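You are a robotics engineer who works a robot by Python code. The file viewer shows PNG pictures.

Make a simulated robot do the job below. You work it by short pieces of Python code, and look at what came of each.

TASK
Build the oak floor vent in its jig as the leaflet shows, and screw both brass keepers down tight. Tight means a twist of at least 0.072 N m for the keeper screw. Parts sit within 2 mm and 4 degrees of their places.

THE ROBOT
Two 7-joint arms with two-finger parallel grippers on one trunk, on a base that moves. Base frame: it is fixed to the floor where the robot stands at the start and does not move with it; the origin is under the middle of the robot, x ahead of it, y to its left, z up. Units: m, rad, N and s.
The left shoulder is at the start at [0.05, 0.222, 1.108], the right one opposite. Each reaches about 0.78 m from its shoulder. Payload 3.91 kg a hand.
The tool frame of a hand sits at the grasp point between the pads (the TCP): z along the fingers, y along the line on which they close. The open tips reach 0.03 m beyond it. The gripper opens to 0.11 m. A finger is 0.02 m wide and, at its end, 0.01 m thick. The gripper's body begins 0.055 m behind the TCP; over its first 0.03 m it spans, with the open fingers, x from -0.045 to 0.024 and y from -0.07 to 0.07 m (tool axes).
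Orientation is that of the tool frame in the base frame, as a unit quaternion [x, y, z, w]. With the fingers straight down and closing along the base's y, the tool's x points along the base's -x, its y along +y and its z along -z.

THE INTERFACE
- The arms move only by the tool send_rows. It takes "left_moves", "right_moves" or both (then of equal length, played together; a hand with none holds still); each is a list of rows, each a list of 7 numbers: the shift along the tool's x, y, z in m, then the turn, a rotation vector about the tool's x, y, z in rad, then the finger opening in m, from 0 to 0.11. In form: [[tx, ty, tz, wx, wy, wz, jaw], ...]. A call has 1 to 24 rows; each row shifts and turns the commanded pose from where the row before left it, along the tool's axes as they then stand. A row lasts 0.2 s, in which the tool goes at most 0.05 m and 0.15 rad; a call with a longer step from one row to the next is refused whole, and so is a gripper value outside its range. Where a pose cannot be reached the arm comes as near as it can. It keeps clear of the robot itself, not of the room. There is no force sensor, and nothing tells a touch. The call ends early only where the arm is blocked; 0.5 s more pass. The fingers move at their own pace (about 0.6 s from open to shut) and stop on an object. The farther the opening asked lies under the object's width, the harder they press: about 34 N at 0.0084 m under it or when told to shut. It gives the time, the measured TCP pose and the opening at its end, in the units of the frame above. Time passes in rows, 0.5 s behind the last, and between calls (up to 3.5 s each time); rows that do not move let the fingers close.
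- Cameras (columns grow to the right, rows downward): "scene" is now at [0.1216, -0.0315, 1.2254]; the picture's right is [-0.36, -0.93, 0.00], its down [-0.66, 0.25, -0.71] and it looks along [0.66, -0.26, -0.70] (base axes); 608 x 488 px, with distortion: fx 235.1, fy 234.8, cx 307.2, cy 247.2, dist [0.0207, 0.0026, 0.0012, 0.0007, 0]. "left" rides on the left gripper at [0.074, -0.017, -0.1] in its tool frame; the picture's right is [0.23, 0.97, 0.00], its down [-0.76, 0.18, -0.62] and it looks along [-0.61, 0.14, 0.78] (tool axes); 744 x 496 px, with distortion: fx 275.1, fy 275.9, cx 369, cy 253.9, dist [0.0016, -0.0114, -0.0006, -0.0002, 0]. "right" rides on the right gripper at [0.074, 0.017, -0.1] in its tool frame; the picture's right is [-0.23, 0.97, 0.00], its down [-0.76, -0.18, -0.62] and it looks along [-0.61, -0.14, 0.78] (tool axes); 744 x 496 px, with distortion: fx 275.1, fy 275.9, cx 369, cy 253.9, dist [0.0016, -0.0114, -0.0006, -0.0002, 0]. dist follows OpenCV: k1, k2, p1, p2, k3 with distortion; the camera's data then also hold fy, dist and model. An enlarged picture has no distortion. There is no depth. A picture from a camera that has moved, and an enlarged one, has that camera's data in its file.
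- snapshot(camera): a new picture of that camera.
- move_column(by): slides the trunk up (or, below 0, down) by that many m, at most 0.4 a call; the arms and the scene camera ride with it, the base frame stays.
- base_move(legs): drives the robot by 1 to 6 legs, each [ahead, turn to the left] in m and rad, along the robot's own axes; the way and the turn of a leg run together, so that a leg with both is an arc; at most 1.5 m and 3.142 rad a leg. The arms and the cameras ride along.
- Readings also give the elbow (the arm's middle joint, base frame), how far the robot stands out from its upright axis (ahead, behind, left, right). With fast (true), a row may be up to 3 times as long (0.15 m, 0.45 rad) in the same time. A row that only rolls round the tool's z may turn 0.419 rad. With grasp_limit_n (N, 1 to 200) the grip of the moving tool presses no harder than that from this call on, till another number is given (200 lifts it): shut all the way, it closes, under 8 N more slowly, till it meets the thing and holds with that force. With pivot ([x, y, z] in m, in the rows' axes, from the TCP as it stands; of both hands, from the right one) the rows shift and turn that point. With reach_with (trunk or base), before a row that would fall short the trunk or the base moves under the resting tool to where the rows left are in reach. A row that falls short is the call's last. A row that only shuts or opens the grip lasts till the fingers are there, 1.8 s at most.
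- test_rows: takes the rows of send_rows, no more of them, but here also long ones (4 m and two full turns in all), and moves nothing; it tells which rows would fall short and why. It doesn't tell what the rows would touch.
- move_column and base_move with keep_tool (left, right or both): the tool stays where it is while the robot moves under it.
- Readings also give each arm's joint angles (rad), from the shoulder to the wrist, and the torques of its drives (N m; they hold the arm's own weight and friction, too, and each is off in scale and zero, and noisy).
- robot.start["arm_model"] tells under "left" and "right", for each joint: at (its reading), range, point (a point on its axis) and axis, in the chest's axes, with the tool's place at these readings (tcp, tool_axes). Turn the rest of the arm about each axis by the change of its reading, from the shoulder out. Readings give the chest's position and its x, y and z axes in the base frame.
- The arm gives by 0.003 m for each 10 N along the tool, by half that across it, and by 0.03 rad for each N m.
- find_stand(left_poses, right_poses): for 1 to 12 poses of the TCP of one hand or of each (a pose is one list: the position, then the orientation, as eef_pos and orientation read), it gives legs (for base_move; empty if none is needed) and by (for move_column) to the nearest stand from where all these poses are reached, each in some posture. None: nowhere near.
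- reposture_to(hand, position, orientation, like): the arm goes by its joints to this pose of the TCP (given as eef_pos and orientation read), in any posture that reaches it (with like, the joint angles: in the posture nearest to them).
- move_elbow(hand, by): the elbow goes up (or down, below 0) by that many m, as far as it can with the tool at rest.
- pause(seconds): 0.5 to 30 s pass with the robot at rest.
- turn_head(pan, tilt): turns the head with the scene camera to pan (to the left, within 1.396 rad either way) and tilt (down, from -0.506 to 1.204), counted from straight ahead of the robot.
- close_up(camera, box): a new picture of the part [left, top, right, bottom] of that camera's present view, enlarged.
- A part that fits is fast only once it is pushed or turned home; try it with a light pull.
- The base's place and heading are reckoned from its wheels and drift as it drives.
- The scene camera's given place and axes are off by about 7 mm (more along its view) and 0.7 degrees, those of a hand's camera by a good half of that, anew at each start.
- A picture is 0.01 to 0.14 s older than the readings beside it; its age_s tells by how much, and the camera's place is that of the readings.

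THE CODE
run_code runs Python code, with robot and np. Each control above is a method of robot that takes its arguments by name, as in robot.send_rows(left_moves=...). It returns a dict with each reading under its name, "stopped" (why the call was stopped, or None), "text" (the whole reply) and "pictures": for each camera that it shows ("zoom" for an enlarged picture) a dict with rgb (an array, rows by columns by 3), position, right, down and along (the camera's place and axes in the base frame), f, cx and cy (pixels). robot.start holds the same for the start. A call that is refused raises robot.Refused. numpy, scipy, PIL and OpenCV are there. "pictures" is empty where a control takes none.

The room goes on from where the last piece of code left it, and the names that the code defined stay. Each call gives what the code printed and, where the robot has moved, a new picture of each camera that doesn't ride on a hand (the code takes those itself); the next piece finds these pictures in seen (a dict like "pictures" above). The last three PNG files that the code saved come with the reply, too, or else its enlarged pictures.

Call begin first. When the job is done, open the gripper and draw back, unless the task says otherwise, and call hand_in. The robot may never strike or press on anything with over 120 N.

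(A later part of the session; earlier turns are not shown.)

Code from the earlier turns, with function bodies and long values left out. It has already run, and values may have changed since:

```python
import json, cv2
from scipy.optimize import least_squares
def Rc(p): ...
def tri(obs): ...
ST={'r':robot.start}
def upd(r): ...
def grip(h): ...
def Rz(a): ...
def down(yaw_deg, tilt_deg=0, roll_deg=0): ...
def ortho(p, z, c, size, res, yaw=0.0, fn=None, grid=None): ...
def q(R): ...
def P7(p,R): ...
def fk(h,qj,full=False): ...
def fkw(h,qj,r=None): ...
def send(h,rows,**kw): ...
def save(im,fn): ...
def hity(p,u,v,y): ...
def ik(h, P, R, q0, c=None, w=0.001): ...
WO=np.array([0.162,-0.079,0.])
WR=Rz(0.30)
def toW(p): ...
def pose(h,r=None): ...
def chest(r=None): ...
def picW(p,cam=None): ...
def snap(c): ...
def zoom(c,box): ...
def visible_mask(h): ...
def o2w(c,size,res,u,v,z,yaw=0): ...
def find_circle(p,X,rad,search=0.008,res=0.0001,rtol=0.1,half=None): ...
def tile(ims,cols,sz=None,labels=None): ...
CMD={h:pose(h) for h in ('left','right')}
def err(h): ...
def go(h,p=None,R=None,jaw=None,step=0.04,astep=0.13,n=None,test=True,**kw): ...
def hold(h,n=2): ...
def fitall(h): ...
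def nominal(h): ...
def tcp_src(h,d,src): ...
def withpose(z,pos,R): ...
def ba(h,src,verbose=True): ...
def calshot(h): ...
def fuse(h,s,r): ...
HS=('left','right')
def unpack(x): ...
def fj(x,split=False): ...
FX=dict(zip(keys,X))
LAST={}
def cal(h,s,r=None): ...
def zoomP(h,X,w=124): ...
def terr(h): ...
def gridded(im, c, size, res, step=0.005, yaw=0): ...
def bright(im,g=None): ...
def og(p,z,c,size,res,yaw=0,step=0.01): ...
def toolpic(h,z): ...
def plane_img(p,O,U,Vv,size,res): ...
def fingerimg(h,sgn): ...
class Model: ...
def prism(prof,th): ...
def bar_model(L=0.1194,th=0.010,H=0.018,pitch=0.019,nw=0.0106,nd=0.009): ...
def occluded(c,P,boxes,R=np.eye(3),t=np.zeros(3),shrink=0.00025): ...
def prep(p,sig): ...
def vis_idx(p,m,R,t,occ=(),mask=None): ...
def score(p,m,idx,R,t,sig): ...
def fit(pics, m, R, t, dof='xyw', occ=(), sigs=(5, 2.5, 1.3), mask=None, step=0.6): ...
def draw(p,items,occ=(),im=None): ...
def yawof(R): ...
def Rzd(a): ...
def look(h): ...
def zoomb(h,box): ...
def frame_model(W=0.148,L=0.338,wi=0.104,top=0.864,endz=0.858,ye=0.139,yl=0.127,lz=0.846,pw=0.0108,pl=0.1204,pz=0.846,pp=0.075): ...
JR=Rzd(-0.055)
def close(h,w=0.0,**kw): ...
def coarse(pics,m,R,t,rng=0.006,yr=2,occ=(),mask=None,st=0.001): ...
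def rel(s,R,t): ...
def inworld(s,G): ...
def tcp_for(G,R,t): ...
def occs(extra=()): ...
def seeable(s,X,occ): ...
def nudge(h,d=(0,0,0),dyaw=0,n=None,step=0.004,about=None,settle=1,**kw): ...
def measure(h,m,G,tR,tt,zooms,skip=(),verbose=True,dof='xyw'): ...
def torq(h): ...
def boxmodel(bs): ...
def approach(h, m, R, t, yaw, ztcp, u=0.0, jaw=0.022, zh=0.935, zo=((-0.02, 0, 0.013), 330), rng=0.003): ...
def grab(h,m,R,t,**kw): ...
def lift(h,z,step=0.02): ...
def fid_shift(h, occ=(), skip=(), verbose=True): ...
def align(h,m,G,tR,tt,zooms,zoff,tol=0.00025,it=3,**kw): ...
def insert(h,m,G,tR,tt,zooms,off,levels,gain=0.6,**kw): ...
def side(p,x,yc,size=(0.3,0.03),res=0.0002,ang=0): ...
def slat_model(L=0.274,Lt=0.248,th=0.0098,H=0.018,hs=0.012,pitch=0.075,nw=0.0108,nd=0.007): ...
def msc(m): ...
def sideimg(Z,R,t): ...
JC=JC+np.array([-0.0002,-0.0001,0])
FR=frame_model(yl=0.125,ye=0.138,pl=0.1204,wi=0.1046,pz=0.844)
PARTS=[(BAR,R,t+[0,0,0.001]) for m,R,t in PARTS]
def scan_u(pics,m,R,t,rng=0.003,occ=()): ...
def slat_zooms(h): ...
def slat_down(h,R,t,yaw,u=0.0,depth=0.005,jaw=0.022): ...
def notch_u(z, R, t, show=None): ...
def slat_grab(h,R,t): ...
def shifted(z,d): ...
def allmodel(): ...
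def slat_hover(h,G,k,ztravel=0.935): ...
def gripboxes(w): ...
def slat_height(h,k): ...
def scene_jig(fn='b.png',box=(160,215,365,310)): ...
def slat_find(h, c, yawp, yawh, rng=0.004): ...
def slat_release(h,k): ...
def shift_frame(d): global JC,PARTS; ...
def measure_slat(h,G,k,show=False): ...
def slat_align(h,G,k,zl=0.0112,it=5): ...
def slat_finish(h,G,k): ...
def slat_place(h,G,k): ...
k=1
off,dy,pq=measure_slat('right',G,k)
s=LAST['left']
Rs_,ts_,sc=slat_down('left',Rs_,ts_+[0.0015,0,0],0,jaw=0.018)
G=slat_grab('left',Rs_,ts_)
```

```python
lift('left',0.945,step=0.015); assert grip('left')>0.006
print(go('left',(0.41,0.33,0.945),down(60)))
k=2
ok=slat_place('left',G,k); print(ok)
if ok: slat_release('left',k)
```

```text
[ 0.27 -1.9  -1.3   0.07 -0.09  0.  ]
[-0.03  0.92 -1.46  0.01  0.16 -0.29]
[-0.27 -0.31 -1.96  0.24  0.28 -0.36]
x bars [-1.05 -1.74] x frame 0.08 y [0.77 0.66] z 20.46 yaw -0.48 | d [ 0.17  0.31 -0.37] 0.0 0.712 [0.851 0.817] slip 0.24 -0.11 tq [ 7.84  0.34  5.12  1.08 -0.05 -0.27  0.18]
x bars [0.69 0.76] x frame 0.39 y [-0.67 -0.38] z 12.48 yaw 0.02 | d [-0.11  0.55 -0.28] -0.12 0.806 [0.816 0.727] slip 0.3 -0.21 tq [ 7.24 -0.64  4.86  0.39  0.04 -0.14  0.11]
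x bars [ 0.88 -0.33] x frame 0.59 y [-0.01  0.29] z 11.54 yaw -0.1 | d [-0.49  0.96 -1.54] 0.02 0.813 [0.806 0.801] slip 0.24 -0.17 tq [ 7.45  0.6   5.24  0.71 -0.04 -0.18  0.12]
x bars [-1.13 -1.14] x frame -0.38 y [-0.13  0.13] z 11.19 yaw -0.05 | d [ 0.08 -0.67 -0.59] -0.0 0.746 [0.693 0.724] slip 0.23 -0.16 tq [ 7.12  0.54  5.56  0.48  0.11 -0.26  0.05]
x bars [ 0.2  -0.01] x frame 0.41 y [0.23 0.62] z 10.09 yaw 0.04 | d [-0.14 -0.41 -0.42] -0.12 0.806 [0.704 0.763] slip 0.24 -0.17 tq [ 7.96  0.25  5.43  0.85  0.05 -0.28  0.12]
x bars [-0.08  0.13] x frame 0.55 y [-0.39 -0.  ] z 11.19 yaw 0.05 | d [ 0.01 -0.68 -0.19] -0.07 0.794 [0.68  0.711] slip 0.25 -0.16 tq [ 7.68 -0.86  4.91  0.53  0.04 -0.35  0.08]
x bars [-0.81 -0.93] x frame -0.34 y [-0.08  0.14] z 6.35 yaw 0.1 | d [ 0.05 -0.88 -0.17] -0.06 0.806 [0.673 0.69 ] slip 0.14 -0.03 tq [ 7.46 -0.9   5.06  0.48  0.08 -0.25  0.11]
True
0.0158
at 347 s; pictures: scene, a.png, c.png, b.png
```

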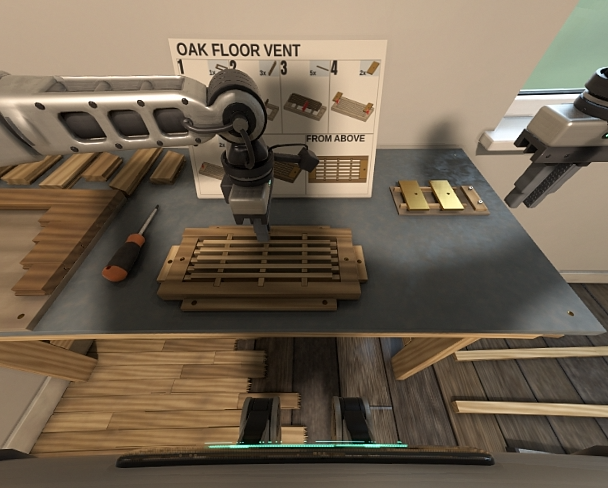

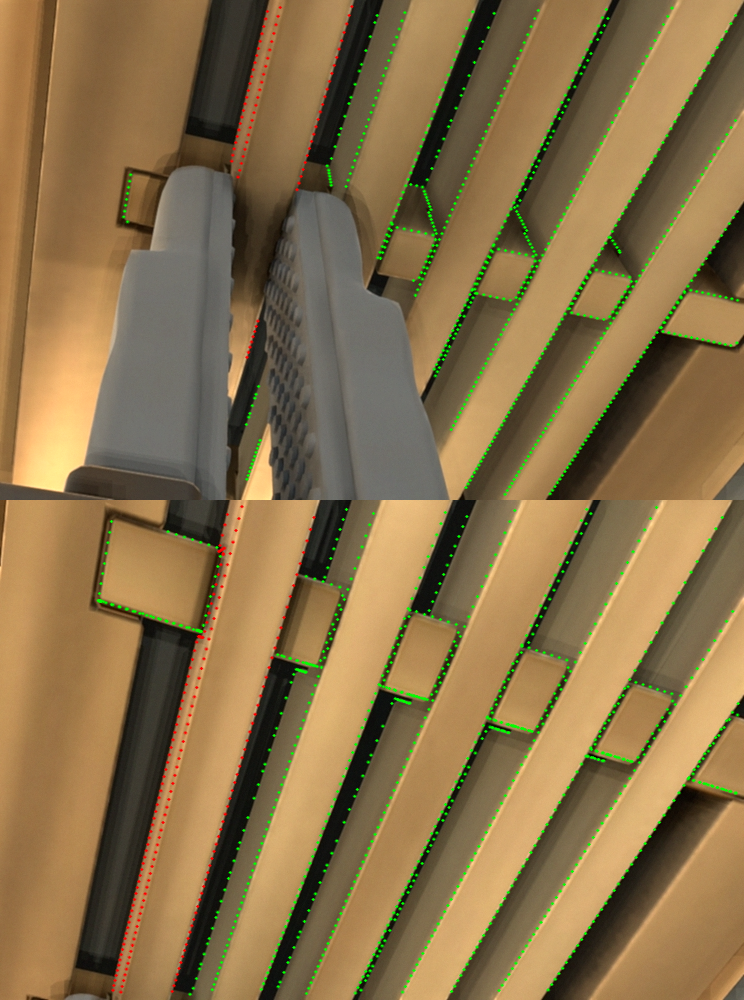

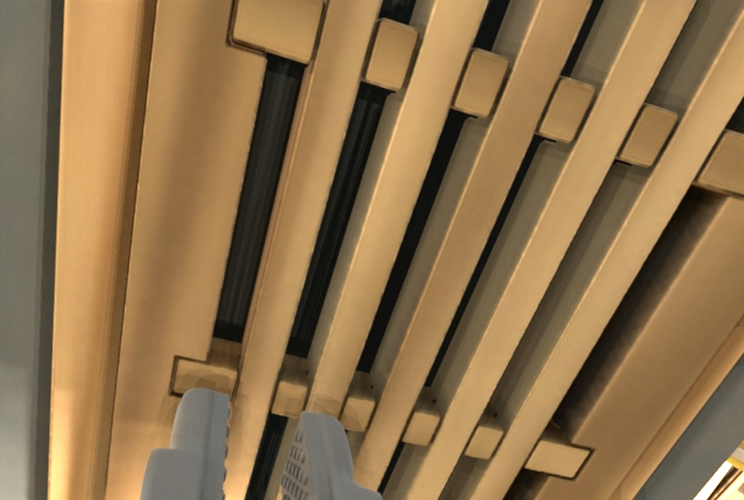

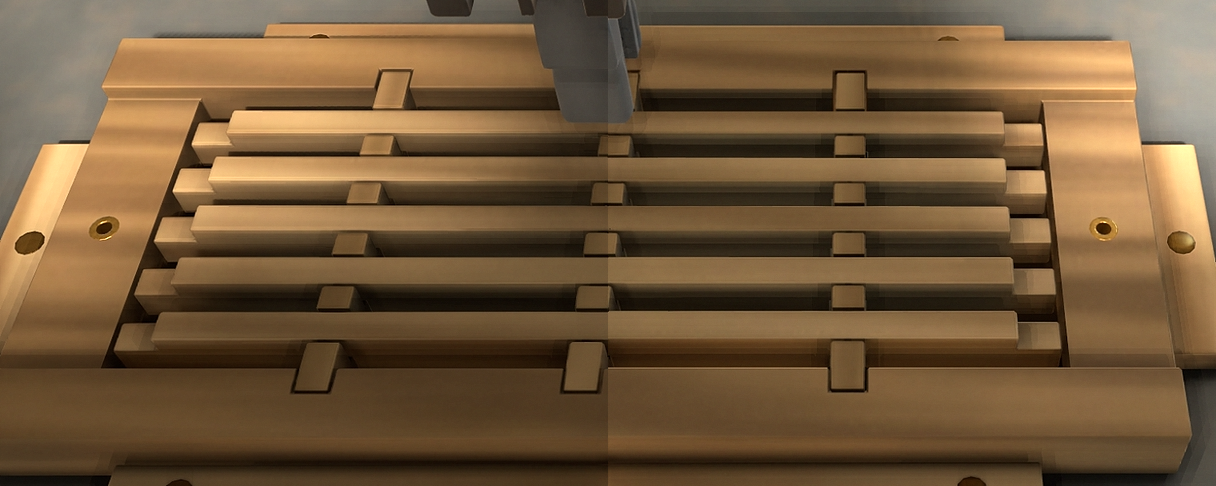

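```python
close('left',0.0)
for k in (2,1,0,-1,-2):
    c=JC+JR@np.array([0.019*k,0.0375*(1 if k%2 else -1),0])
    go('left',(c[0],c[1],0.902),down(90),step=0.02); hold('left',1); s=look('left'); e=terr('left')
    go('left',(c[0],c[1],0.8905-e[2]*0.0005),step=0.004); hold('left',1); s=look('left'); print(k,round(s['tcp'][0][2]-0.03,4),terr('left'),torq('left'))
    lift('left',0.902)
lift('left',0.96); print(go('left',(0.37,0.38,1.0),down(10),jaw=0.05))
print(go('right',(0.53,-0.31,0.96),down(0,5),jaw=0.09)); hold('right',3); k1=look('right'); save(k1,'a.png')
K1=[zoomP('right',X,170) for X in ((0.56,-0.255,0.86),(0.56,-0.33,0.86),(0.56,-0.395,0.865))]
save(np.vstack([bright(z) for z in K1[1:]]),'b.png'); print(ST['r']['right_joint angles'])
```

```text
2 0.8634 [-0.99  0.42  3.02 -0.05 -0.05 -0.06] [ 6.24 -1.34  3.65  0.71 -0.2  -0.54  0.16]
1 0.8628 [ 0.61 -0.45  2.11 -0.02  0.03 -0.08] [ 6.43 -0.26  3.92  0.76 -0.05 -0.47  0.1 ]
0 0.8633 [ 1.33  0.14  2.26  0.06  0.01 -0.06] [ 6.24 -0.69  3.52  0.96  0.11 -0.49  0.15]
-1 0.8638 [ 0.38  0.27  2.61 -0.11 -0.03 -0.09] [ 4.92 -0.6   2.9   1.45  0.25  0.06  0.13]
-2 0.8638 [-0.86  0.02  3.39 -0.04  0.02 -0.11] [ 5.44 -0.84  2.9   0.64 -0.12 -0.51  0.14]
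[ 0.99 -0.41  0.5  -0.11 -0.03  0.19]
[-1.82 -1.95  0.5   0.01  0.33  0.15]
[1.484, 0.757, -1.272, 1.216, 1.463, -1.85, 0.443]
at 369 s; pictures: scene, a.png, b.png
```

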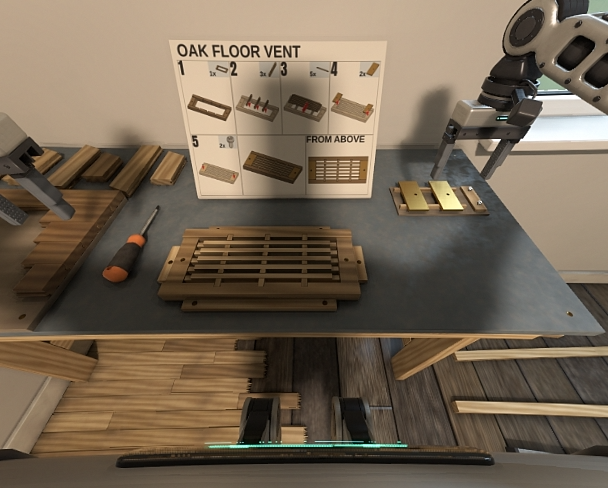

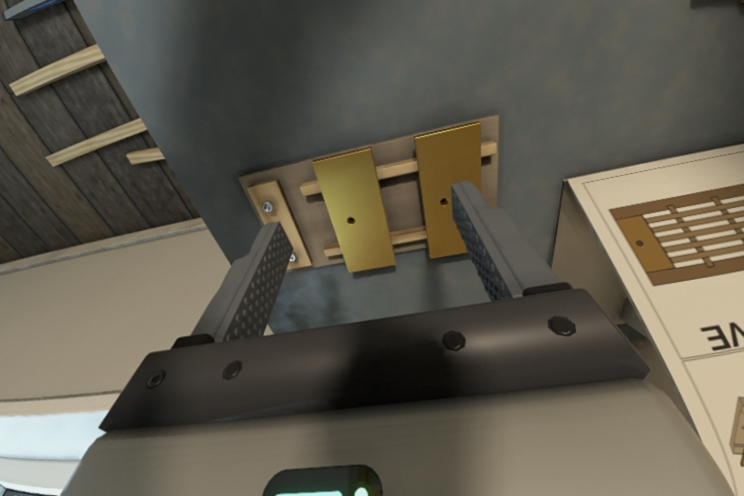

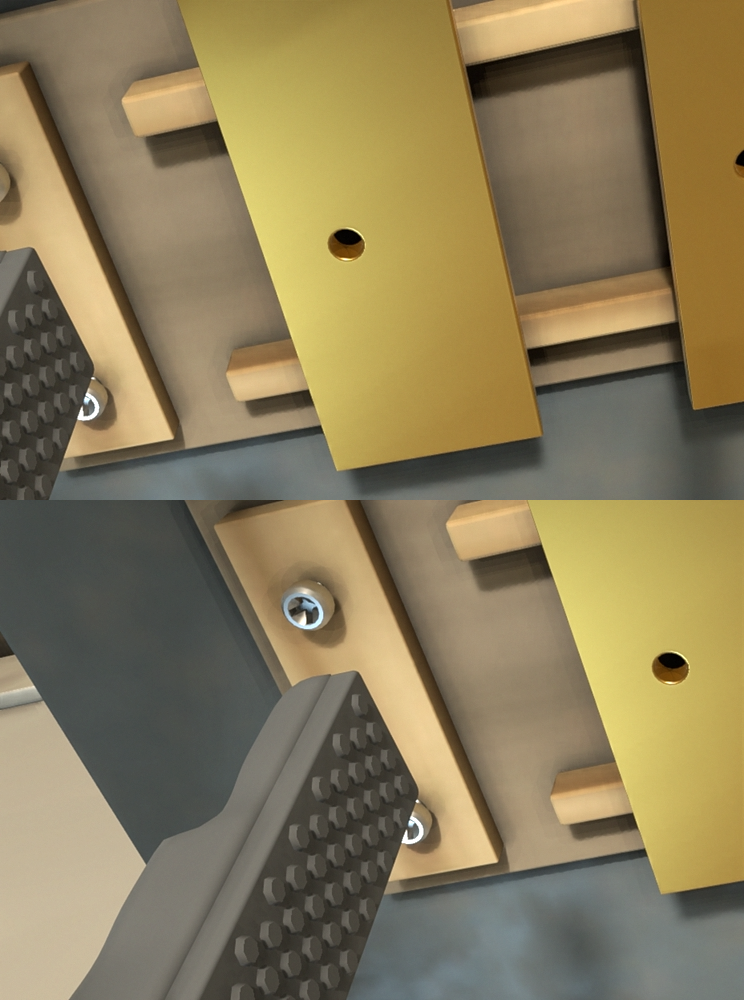

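```python
print(go('right',(0.56,-0.34,0.925),down(60,5),jaw=0.11)); hold('right',2); k2=look('right'); print(ST['r']['right_joint angles'])
K2=[zoomP('right',X,w) for X,w in (((0.56,-0.255,0.86),240),((0.56,-0.33,0.86),280),((0.531,-0.393,0.868),80),((0.581,-0.393,0.868),80))]
save(k2,'a.png'); save(np.hstack([bright(z,1) for z in K2[2:]]),'b.png')
print(go('right',(0.55,-0.36,0.93),down(-70,-10))); hold('right',2); k3=look('right'); print(ST['r']['right_joint angles'])
K3=[zoomP('right',X,w) for X,w in (((0.56,-0.255,0.86),280),((0.56,-0.33,0.86),240),((0.531,-0.393,0.868),80),((0.581,-0.393,0.868),80))]
save(np.vstack([np.hstack([bright(z,1) for z in K3[:2]]),np.hstack([bright(z,1) for z in K3[2:]])]),'c.png')
```

```text
[-0.69  0.84  0.4   0.23  0.1   0.51]
[1.471, 0.703, -1.353, 1.049, 1.374, -1.73, -0.728]
[ 0.35  1.42 -2.2   0.17 -0.2  -0.02]
[1.415, 0.81, -1.279, 1.246, 1.237, -1.712, 1.607]
at 377 s; pictures: scene, a.png, b.png, c.png
```

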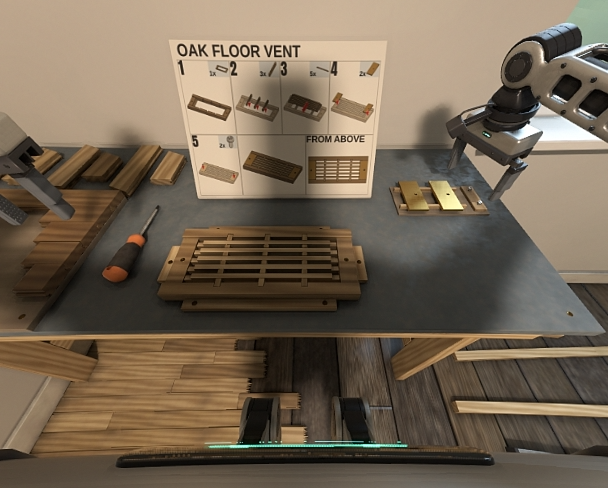

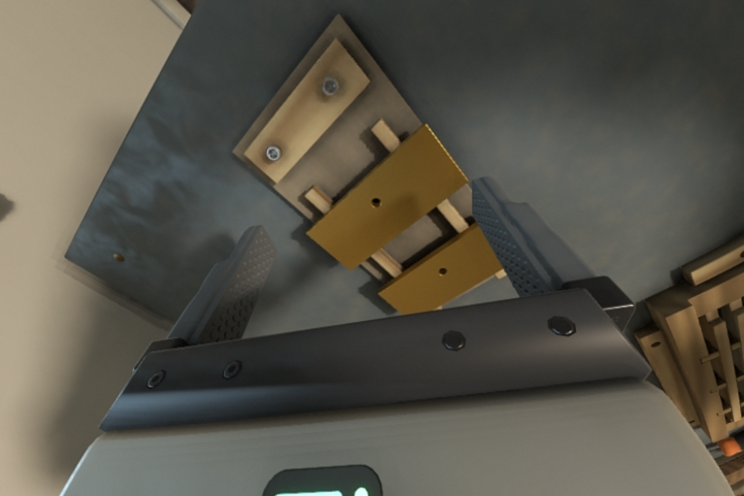

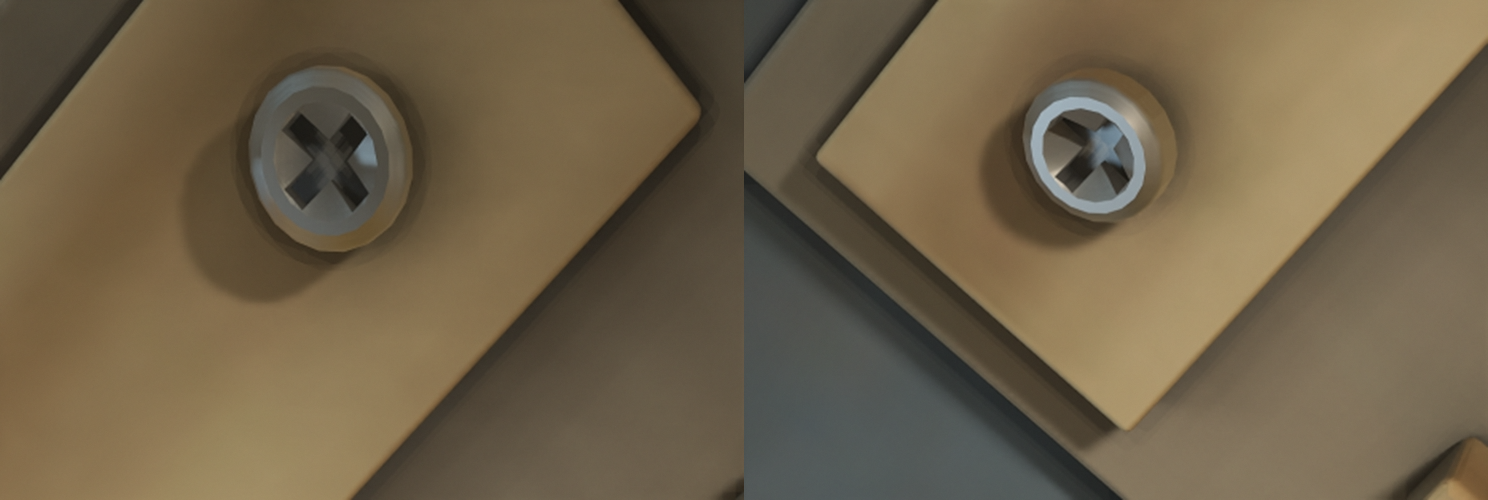

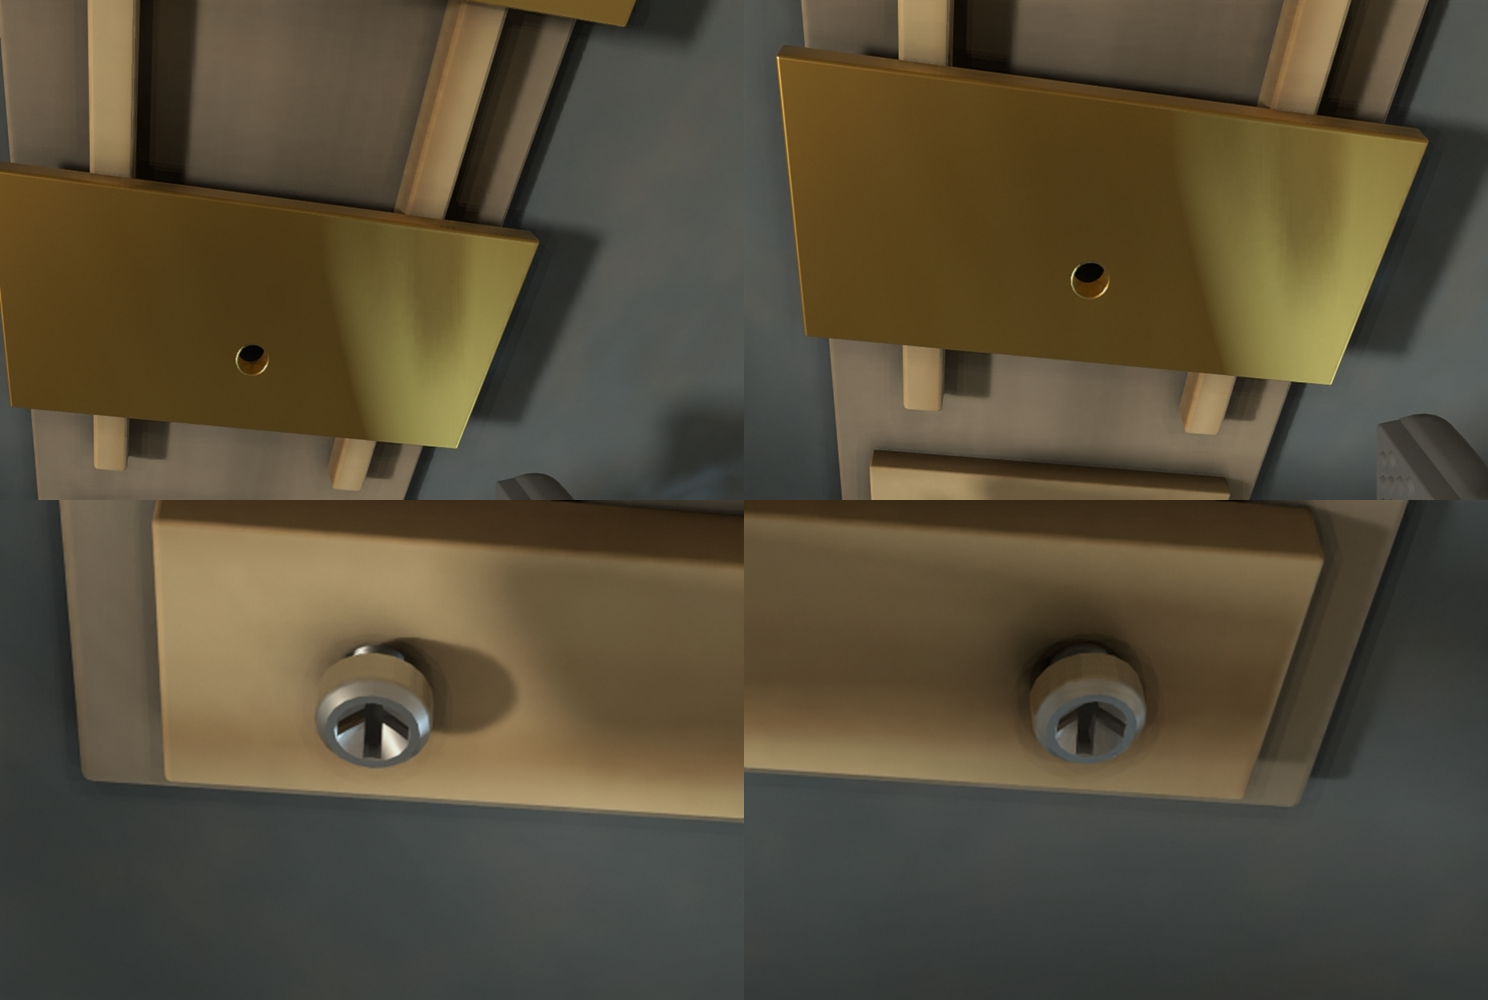

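```python
print('hole2',tri([(K1[1],346,245),(K3[1],346,280),(k2,376,202)]))
print('corner',tri([(K3[1],35,57),(k2,469,181)]),tri([(K3[1],683,141),(k2,352,270),(K1[1],542,436)]),tri([(K3[1],588,384),(k2,307,233),(K1[1],337,470)]),tri([(K3[1],63,335),(k2,427,124)]),sep='\n')
print('screw1',tri([(K2[2],325,161),(K3[2],373,232),(K1[2],303,109)]))
print('screw2',tri([(K2[3],344,155),(K3[3],343,228)]))
print('block',tri([(K2[2],701,113),(K3[2],154,20)]),tri([(K2[3],382,431),(K3[3],580,55)]),tri([(K2[3],72,157),(K3[3],500,298)]))
print('riser',tri([(K1[1],135,137),(K3[1],161,409)]))
```

```text
hole2 (array([ 0.5561, -0.3345,  0.8619]), [array([-1.5, -3.3]), array([1.3, 0.9]), array([-0.2,  0.7])])
corner
(array([ 0.5047, -0.3064,  0.8614]), [array([-2.5, -0.9]), array([-0.6,  0.2])])
(array([ 0.6064, -0.3063,  0.8625]), [array([-0.6,  0.5]), array([-0.6,  1.1]), array([-1. , -4.2])])
(array([ 0.6069, -0.35  ,  0.862 ]), [array([-0.5,  0.3]), array([-0.5,  0.6]), array([-0.3, -2.2])])
(array([ 0.5047, -0.3499,  0.8618]), [array([-2.1, -0.5]), array([-0.6,  0.4])])
screw1 (array([ 0.531 , -0.3981,  0.8599]), [array([1.2, 2.5]), array([2.1, 0.7]), array([-0.9, -0.9])])
screw2 (array([ 0.5807, -0.3982,  0.8599]), [array([ 3.4, -2.7]), array([3.1, 1.5])])
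block (array([ 0.5141, -0.3854,  0.8523]), [array([ 0.2, -0.1]), array([0.1, 0. ])]) (array([ 0.5978, -0.3854,  0.8522]), [array([ 1.3, -1.1]), array([1.4, 0.7])]) (array([ 0.5977, -0.411 ,  0.8525]), [array([ 0.6, -0.5]), array([0.5, 0.3])])
riser (array([ 0.5244, -0.3612,  0.8692]), [array([ 7.1, -8.9]), array([4.8, 9.5])])
at 377 s; pictures: none, as the robot has not moved
```

```python
def keeper_model(L=0.1026,W=0.0436,T=0.005,hy=-0.0064,hr=0.0028):
    m=boxmodel([(-L/2,L/2,-W/2,W/2,-T,0)]); E=list(m.edges)
    m=Model(E,[(-L/2,L/2,-W/2,W/2,-T,0)])
    th=np.linspace(0,2*np.pi,24,endpoint=False)
    m.P=np.vstack([m.P,np.c_[hr*np.cos(th),hy+hr*np.sin(th),0*th]]); m.T=np.vstack([m.T,np.c_[-np.sin(th),np.cos(th),0*th]])
    return m
KP=dict(L=0.1026,W=0.0436,T=0.005,hy=-0.0064,hr=0.0028); KM=keeper_model(**KP)
KZ=[K1[1],K2[1],K3[1]]
Rk,tk,sc=fit(KZ,KM,Rzd(0),(0.5558,-0.3282,0.862),'xyzw'); print(tk,yawof(Rk),sc)
PPk=[fit([z],KM,Rk,tk,'xyw',sigs=(2.5,1.3))[:2] for z in KZ]
for par,rng in dict(L=0.0015,W=0.0012,T=0.003,hy=0.0012,hr=0.0008).items():
    vals=KP[par]+np.linspace(-rng,rng,13); scs=[]
    for v in vals:
        m=keeper_model(**{**KP,par:v}); scs.append(sum(score(z,m,vis_idx(z,m,R,t),R,t,1.3) for z,(R,t) in zip(KZ,PPk))/sum(len(vis_idx(z,m,R,t)) for z,(R,t) in zip(KZ,PPk)))
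    KP[par]=float(vals[np.argmax(scs)]); print(par,round(KP[par],5),np.round(scs,3))
KM=keeper_model(**KP)
Rk1,tk1,sc=fit([K1[0],K2[0]],KM,Rzd(0),(0.5558,-0.2535,tk[2]),'xyw'); print(tk1,yawof(Rk1),sc)
save(draw(K3[1],[(KM,*PPk[2],(255,0,0))]),'a.png')
qR=np.array(ST['r']['right_joint angles'])
for yaw in (0,90,180):
  for q0 in (np.array([1.8,0.0,-1.7,1.5,1.8,-1.4,1.5-np.radians(yaw)]),np.array([1.0,-0.3,-1.0,1.2,1.2,-1.6,1.5-np.radians(yaw)]),np.array([2.4,-0.3,-2.3,1.2,2.4,-1.6,1.5-np.radians(yaw)])):
    qq,e,ea=ik('right',np.array([0.372,0.231,0.895-1.108]),down(yaw),q0); print(yaw,np.round(qq,2),round(e,4),round(ea,3))
```

```text
[ 0.5563 -0.3282  0.8614] -0.09347865456319507 (np.float64(0.667), 1054)
L 0.1026 [0.61  0.637 0.666 0.687 0.697 0.704 0.706 0.702 0.692 0.686 0.679 0.665 0.646]
W 0.0442 [0.433 0.471 0.511 0.559 0.616 0.67  0.706 0.717 0.727 0.736 0.729 0.707 0.677]
T 0.005 [0.666 0.67  0.68  0.701 0.721 0.733 0.736 0.734 0.725 0.718 0.715 0.707 0.696]
hy -0.0064 [0.714 0.718 0.722 0.727 0.732 0.735 0.736 0.736 0.735 0.734 0.731 0.729 0.724]
hr 0.00293 [0.714 0.717 0.721 0.724 0.729 0.734 0.736 0.737 0.736 0.733 0.729 0.728 0.725]
[ 0.5568 -0.2532  0.8614] -0.1954746494869096 (np.float64(0.77), 463)
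0 [ 1.5  -0.4  -1.57  1.06  1.49 -1.48  1.46] 0.0184 0.087
0 [ 1.5  -0.4  -1.57  1.06  1.49 -1.48  1.46] 0.0184 0.087
0 [ 1.5  -0.4  -1.57  1.06  1.49 -1.48  1.46] 0.0184 0.087
90 [ 1.5  -0.4  -1.57  1.06  1.49 -1.48 -0.11] 0.0184 0.087
90 [ 1.5  -0.4  -1.57  1.06  1.49 -1.48 -0.11] 0.0184 0.087
90 [ 1.5  -0.4  -1.57  1.06  1.49 -1.48 -0.11] 0.0184 0.087
180 [ 1.5  -0.4  -1.57  1.06  1.49 -1.48 -1.68] 0.0184 0.087
180 [ 1.5  -0.4  -1.57  1.06  1.49 -1.48 -1.68] 0.0184 0.087
180 [ 1.5  -0.4  -1.57  1.06  1.49 -1.48 -1.68] 0.0184 0.087
at 377 s; pictures: a.png
```

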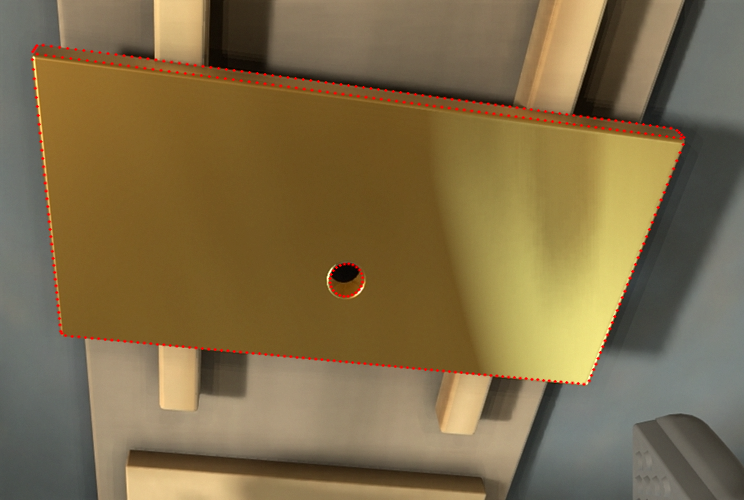

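```python
lift('right',0.99); print(go('right',(0.40,-0.25,1.0),down(0)))
print(go('left',(0.38,0.33,1.02),down(10)))
c0,C0=chest(); c0=np.array([0,0,1.108])
r=upd(robot.base_move(legs=[[0,0.27]])); print(r['stopped'],r['robot x, y, heading'],r['stands out'])
c1,C1=chest(); print(c1,yawof(C1),yawof(C0))
dR=Rzd(yawof(C1)-yawof(C0))
for h in HS:
    p,R=CMD[h]; CMD[h]=(dR@(p-c0)+c0+np.r_[c1[:2],0],dR@R); print(h,err(h))
LOG={'left':[],'right':[]}
r=upd(robot.turn_head(pan=-0.25,tilt=0.9))
```

```text
[-1.66  0.79 -0.8   0.11  0.02  0.28]
[ 0.3  -1.13 -0.7   0.    0.    0.19]
None [0.1611, -0.0765, -0.033] [0.446, 0.293, 0.564, 0.532]
[-0.0003  0.0001  1.1092] 15.469688646517989 0.0021812975967410056
left [-0.6986  1.1057  1.1    -0.1068 -0.0417  0.0966]
right [-0.952   0.3355 -0.7     0.1422 -0.0777  0.117 ]
at 384 s; pictures: scene
```

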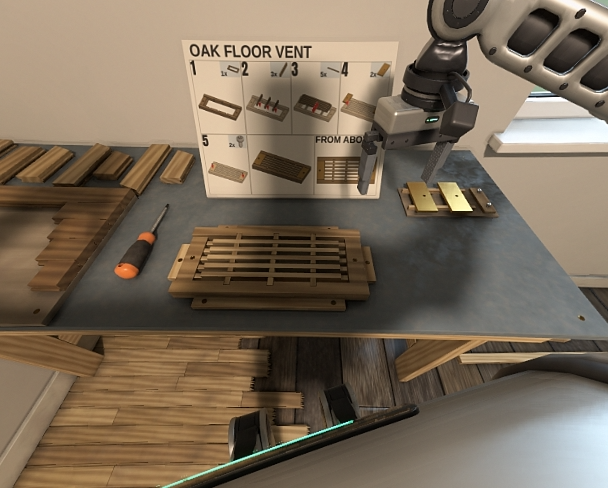

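```python
def survey(h,poses,search=0.007,skip=()):
    O=[]
    for i,(p,R) in enumerate(poses):
        go(h,p,R); hold(h,1); s=look(h)
        for k_,X in FX.items():
            if k_ in skip or not seeable(s,X,occs()): continue
            z=zoomP(h,X); Y,rr,scv,vis=find_circle(z,X,0.00435,search=search,res=0.00015,rtol=0.04)
            O.append((i,k_,Y,s['position'].copy(),scv))
    return O
def solve_reg(O):
    n=max(o[0] for o in O)+1
    def f(x):
        out=[]
        for i,k_,Y,c,_ in O:
            X=FX[k_].copy()
            if k_.startswith('ins'): X=X+np.r_[x[4:6],0]+np.array([-x[6]*(X[1]-JC[1]),0,0])
            X=Rz(x[2])@(X-JC)+JC+np.r_[x[:2],x[3]]+x[7+3*i:10+3*i]
            d=Y-c; d/=np.linalg.norm(d); e=X-Y; out+=list((e-d*(e@d))/0.00012)
        return np.r_[out,x[7:]/0.00035,x[4:6]/0.002,x[6]/0.005,x[3]/0.0005]
    s=least_squares(f,np.zeros(7+3*n),x_scale=0.001,loss='soft_l1'); x=s.x
    print('world shift',x[[0,1,3]]*1000,'yaw',np.degrees(x[2]),'frame in jig',x[4:6]*1000,np.degrees(x[6]),'rms',f(x)[:3*len(O)].std()*0.12,len(O))
    return x
O=survey('right',[((0.38,-0.02,0.97),down(-13)),((0.38,0.08,1.0),down(-13)),((0.38,0.17,0.96),down(0)),((0.41,0.09,1.01),down(-13,12)),((0.37,0.0,0.94),down(-13))])
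x=solve_reg(O)
```

```text
world shift [-0.1362  1.0021  0.4437] yaw 0.1951197728955075 frame in jig [-0.0039 -0.7844] -0.08120232091684067 rms 0.08255997780236357 20
at 391 s; pictures: scene, 1393_zoom.png, 1398_zoom.png, 1399_zoom.png
```

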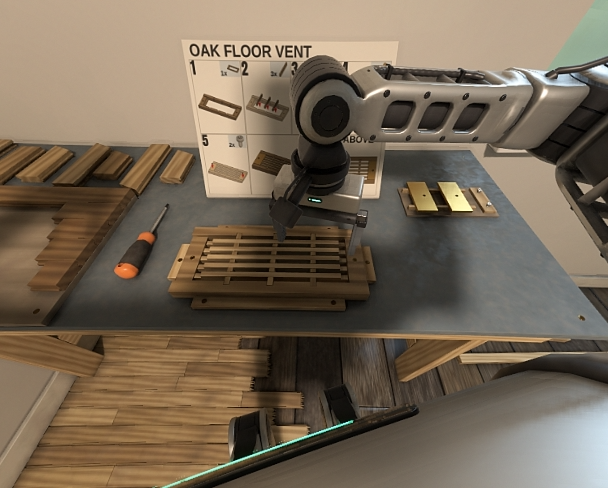

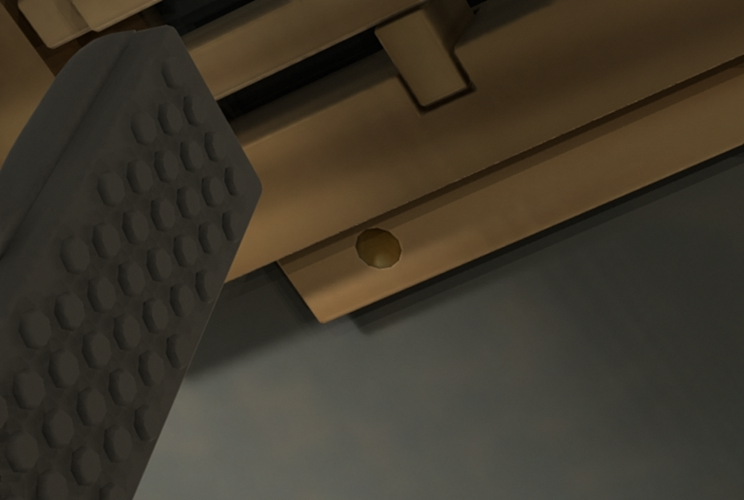

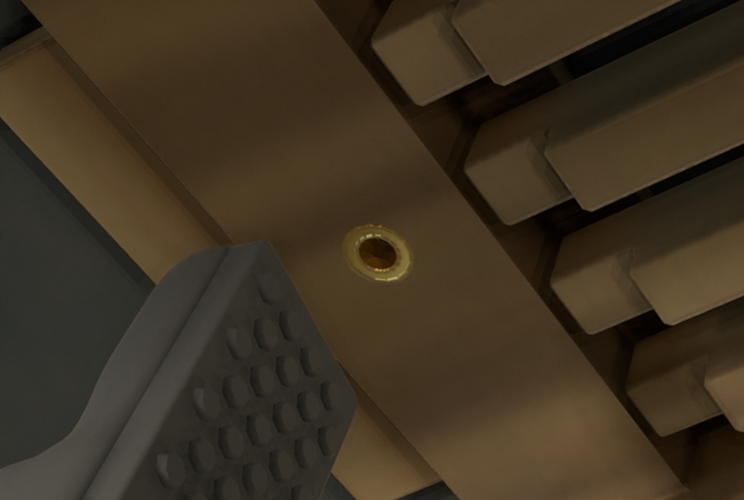

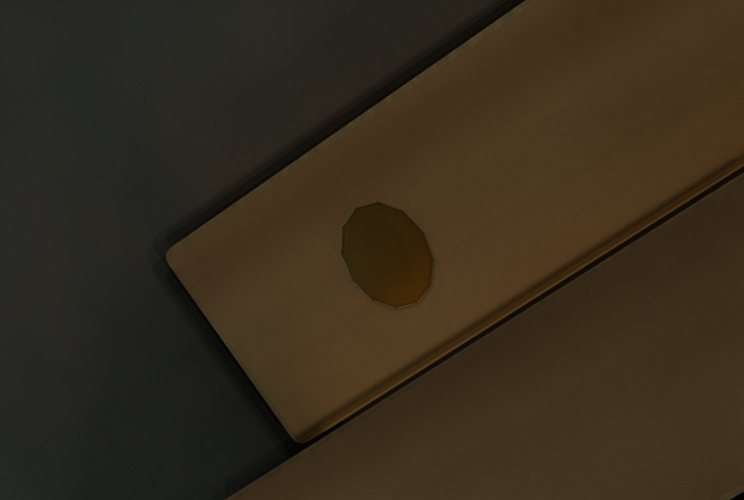

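```python
def apply_reg(x):
    global WO,WR,JR,PARTS
    s_=np.r_[x[:2],0]; Rm=Rz(-x[2]); J=np.r_[JC[:2],0]
    WRn=Rm@WR; WO=WO+WR.T@(J+s_)-WRn.T@J; WR=WRn
    for h in HS:
        p,R=CMD[h]; CMD[h]=(Rm@(p-J-s_)+J,Rm@R)
    shift_frame(np.r_[x[4:6],0]); Rw=Rz(x[6]); JR=Rw@JR
    PARTS=[(m,Rw@R,JC+Rw@(t-JC)) for m,R,t in PARTS]
    for k_ in ('insL','insR'): FX[k_]=JC+Rw@(FX[k_]-JC)
apply_reg(x); print(JC,yawof(JR),FX['insL'],FX['insR'])
KP['T']=0.0055; KM=keeper_model(**KP); KTOP=0.8618
def keeper_zooms(h):
    P,Rt=LAST[h]['tcp']; return [zoomP(h,P+Rt@np.array([0.045,0,0.027]),200),zoomP(h,P+Rt@np.array([0.0,0,0.027]),160)]
def keeper_down(h,R,t,yaw,depth=0.0036,jaw=0.056):
    y=yawof(R); y=yaw+((y-yaw+90)%180-90); zt=t[2]-depth+0.03
    go(h,(t[0],t[1],0.94),down(y),jaw=jaw); hold(h); s=look(h); z=zoomP(h,t+down(y)@[0.01,0,0],300)
    R,t=coarse([z],KM,R,t,rng=0.003,yr=0.6); R,t,sc=fit([z],KM,R,t,'xyw'); print('hover',t,round(yawof(R),2),sc); assert sc[0]>0.45
    y=yawof(R); y=yaw+((y-yaw+90)%180-90)
    go(h,(t[0],t[1],zt+0.015),down(y),step=0.02); go(h,(t[0],t[1],zt),step=0.008); hold(h)
    for i in range(4):
        s=look(h); zs=keeper_zooms(h); R,t,sc=fit(zs,KM,R,t,'xyw'); g=rel(s,R,t); e=terr(h)
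        print('down',t,round(yawof(R),2),sc,'in tool',np.round(g[1]*1000,2),e)
        dz=zt-s['tcp'][0][2]
        if sc[0]<0.45 or (abs(dz)<0.0004 and abs(g[1][1])<0.0007) or i==3: break
        nudge(h,s['tcp'][1]@[0,g[1][1],0]+[0,0,dz*0.8])
    save(np.vstack([draw(z,[(KM,R,t,(255,0,0))]) for z in zs]),'a.png')
    return R,t,sc[0]
lift('right',0.97)
Rk_,tk_,sc=keeper_down('right',Rk1,np.r_[tk1[:2],KTOP],0); print(ST['r']['right_joint angles'])
```

```text
[0.3722 0.0769 0.    ] -0.13620232091684065 [0.3726 0.2308 0.8582] [ 0.3719 -0.077   0.8581]
hover [ 0.5565 -0.2524  0.8618] -0.04 (np.float64(0.751), 400)
down [ 0.5568 -0.253   0.8618] -0.05 (np.float64(0.666), 369) in tool [-1.75  0.38 25.05] [-1.52 -1.01 -1.36  0.12 -0.2  -0.17]
down [ 0.5569 -0.2532  0.8618] -0.03 (np.float64(0.662), 372) in tool [-1.84 -0.6  26.63] [-1.59 -0.57 -0.87  0.14 -0.21 -0.16]
[1.381, 1.124, -1.426, 1.524, 1.489, -1.534, 0.665]
at 398 s; pictures: scene, a.png
```

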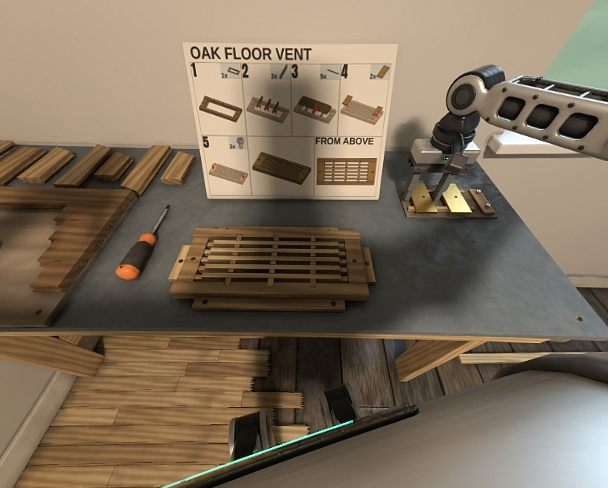

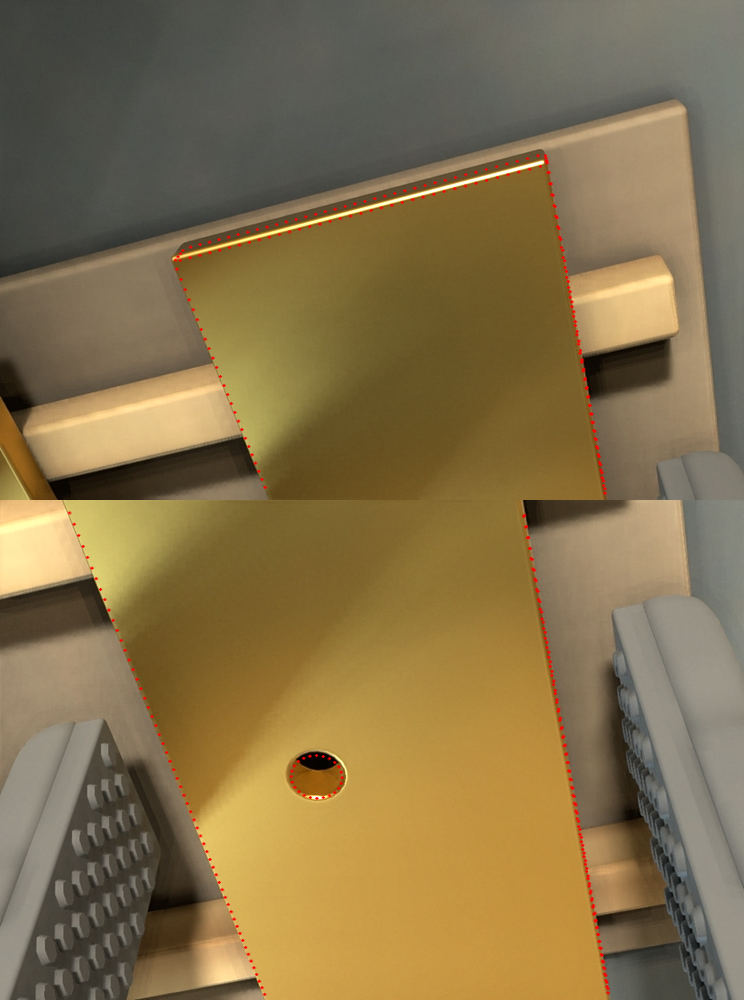

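```python
def keeper_inhand(h,R,t,show='a.png'):
    s=LAST[h]; zs=keeper_zooms(h); R2,t2,sc=fit(zs,KM,R,t,'xyw',sigs=(2.5,1.3))
    H_=t2+R2@[0,KP['hy'],0]; z=zoomP(h,H_,70); Y,rr,scv,vis=find_circle(z,H_,0.0032,search=0.0012,res=0.00006,rtol=0.08)
    print('edge fit moved',np.round(R.T@(t2-t)*1000,2),round(yawof(R2@R.T),2),sc,'hole vs model',np.round(R2.T@(Y-H_)*1000,2),round(rr*1000,2))
    if show: save(np.vstack([draw(zs[0],[(KM,R2,t2,(255,0,0))]),cv2.resize(bright(vis),(744,744))[122:622]]),show)
    return R2,t2+(Y-H_)
print(close('right')); s=look('right')
R,t=keeper_inhand('right',Rk_,tk_,None); G=rel(s,R,t); print(G[1])
nudge('right',(0,0,0.02),step=0.005); s=look('right'); print(grip('right'),terr('right'))
R,t=keeper_inhand('right',*inworld(s,G)); print(rel(s,R,t)[1])
```

```text
0.044
edge fit moved [-0.03  0.56  0.  ] -0.04 (np.float64(0.674), 284) hole vs model [-0.05  0.03  0.  ] 3.35
[-0.0018 -0.0001  0.0266]
0.044 [-0.79  0.08 -0.37  0.12 -0.24 -0.22]
edge fit moved [-0.56 -0.05  0.  ] -0.0 (np.float64(0.742), 288) hole vs model [ 0.55  0.05 -0.  ] 3.36
[-0.0018 -0.      0.0266]
at 400 s; pictures: scene, a.png
```

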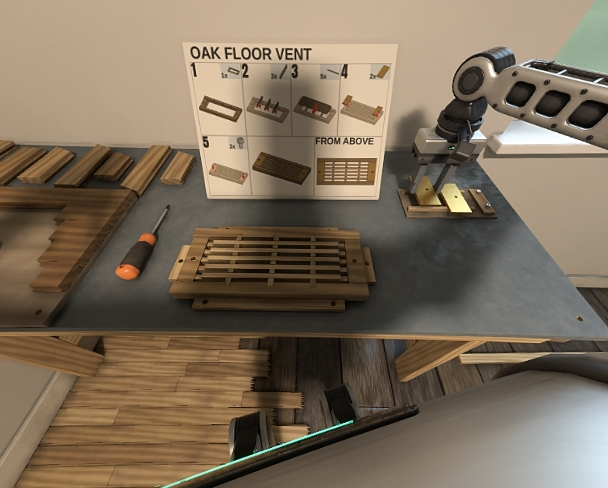

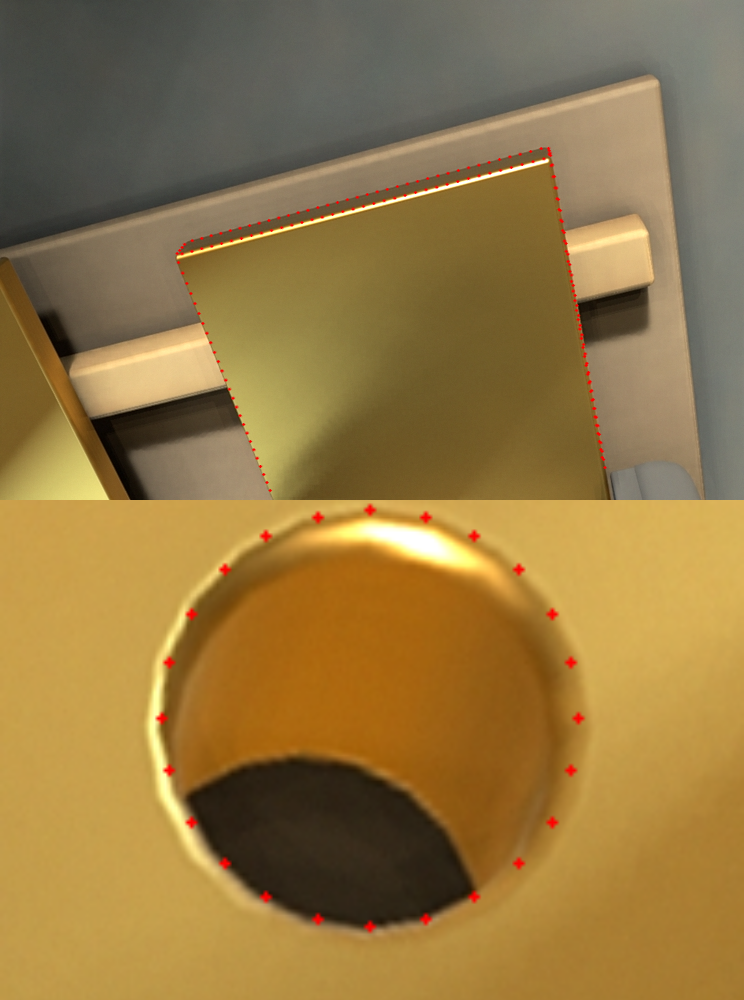

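```python
KP['L']=0.103; KM=keeper_model(**KP)
G=(G[0],G[1]+np.array([0.00017,0,0]))
def keeper_target(side):
    R=JR@(np.eye(3) if side=='R' else Rzd(180)); X=FX['ins'+side]
    return R,np.r_[(X-R@[0,KP['hy'],0])[:2],0.8638]
def measure_keeper(h,G,side,show=False):
    s=look(h); Rp,tp=inworld(s,G); RT_,tT=keeper_target(side); P,Rt=s['tcp']
    oc=occs([(FR,JR,JC),(KM,Rp,tp)]); sy=-1 if side=='R' else 1; sx=np.sign(Rt[0,0])
    zb=[zoomP(h,tT+[sx*0.055,0,0],200),zoomP(h,tT+[sx*0.025,-sy*0.06,0],260)]
    m=allmodel(); m.P=m.P-tT
    Rw,d,sc=fit(zb,m,np.eye(3),tT,'xyzw',occ=oc,sigs=(3,1.3)); d=d-tT
    df,n=fid_shift(h,oc,skip=('ins'+side,),verbose=False)
    H_=tp+Rp@[0,KP['hy'],0]; z=zoomP(h,H_,70); Y,rr,scv,vis=find_circle(z,H_,0.00335,search=0.0008,res=0.00006,rtol=0.03)
    dd=np.r_[d[:2],(d[2]+df[2])/2] 
    off=tp-dd-tT; dy=(yawof(Rp@RT_.T)-yawof(Rw)+90)%180-90
    print('off',np.round(off*1000,2),'yaw',round(dy,2),'| d',np.round(d*1000,2),round(yawof(Rw),2),sc[0],'fid',np.round(df*1000,2),n,'slip',np.round((Y-H_)[:2]*1000,2),'terr',terr(h),'tq',torq(h))
    if show: save(np.vstack([draw(z,[(KM,Rp,tp,(255,0,0))],im=draw(z,[(m,R,t+d,(0,255,0)) for m,R,t in PARTS+[(FR,JR,JC)]],occ=[(bx,R,t+d) for bx,R,t in oc[:-1]]+oc[-1:])) for z in zb]),'a.png')
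    return off,dy,(Rp,tp)
lift('right',0.935,step=0.015)
RK,tK=keeper_target('R'); print(tK)
print(go('right',*tcp_for(G,RK,tK+[0,0,0.04]),step=0.03))
print(go('right',*tcp_for(G,RK,tK+[0,0,0.011]),step=0.01)); hold('right')
off,dy,pq=measure_keeper('right',G,'R',True)
```

```text
[ 0.3719 -0.0706  0.8638]
[-0.63  0.83  1.21 -0.12  0.08  0.05]
[-0.36  0.28  0.81 -0.12  0.08  0.05]
off [-1.24  0.16 12.1 ] yaw -0.09 | d [-0.    0.4  -0.43] 0.15 0.752 fid [0. 0. 0.] 0 slip [0.15 0.04] terr [-1.24  0.62  0.89 -0.14  0.    0.07] tq [ 6.59  0.79  6.79  0.26  0.07  0.03 -0.03]
at 405 s; pictures: scene, a.png
```

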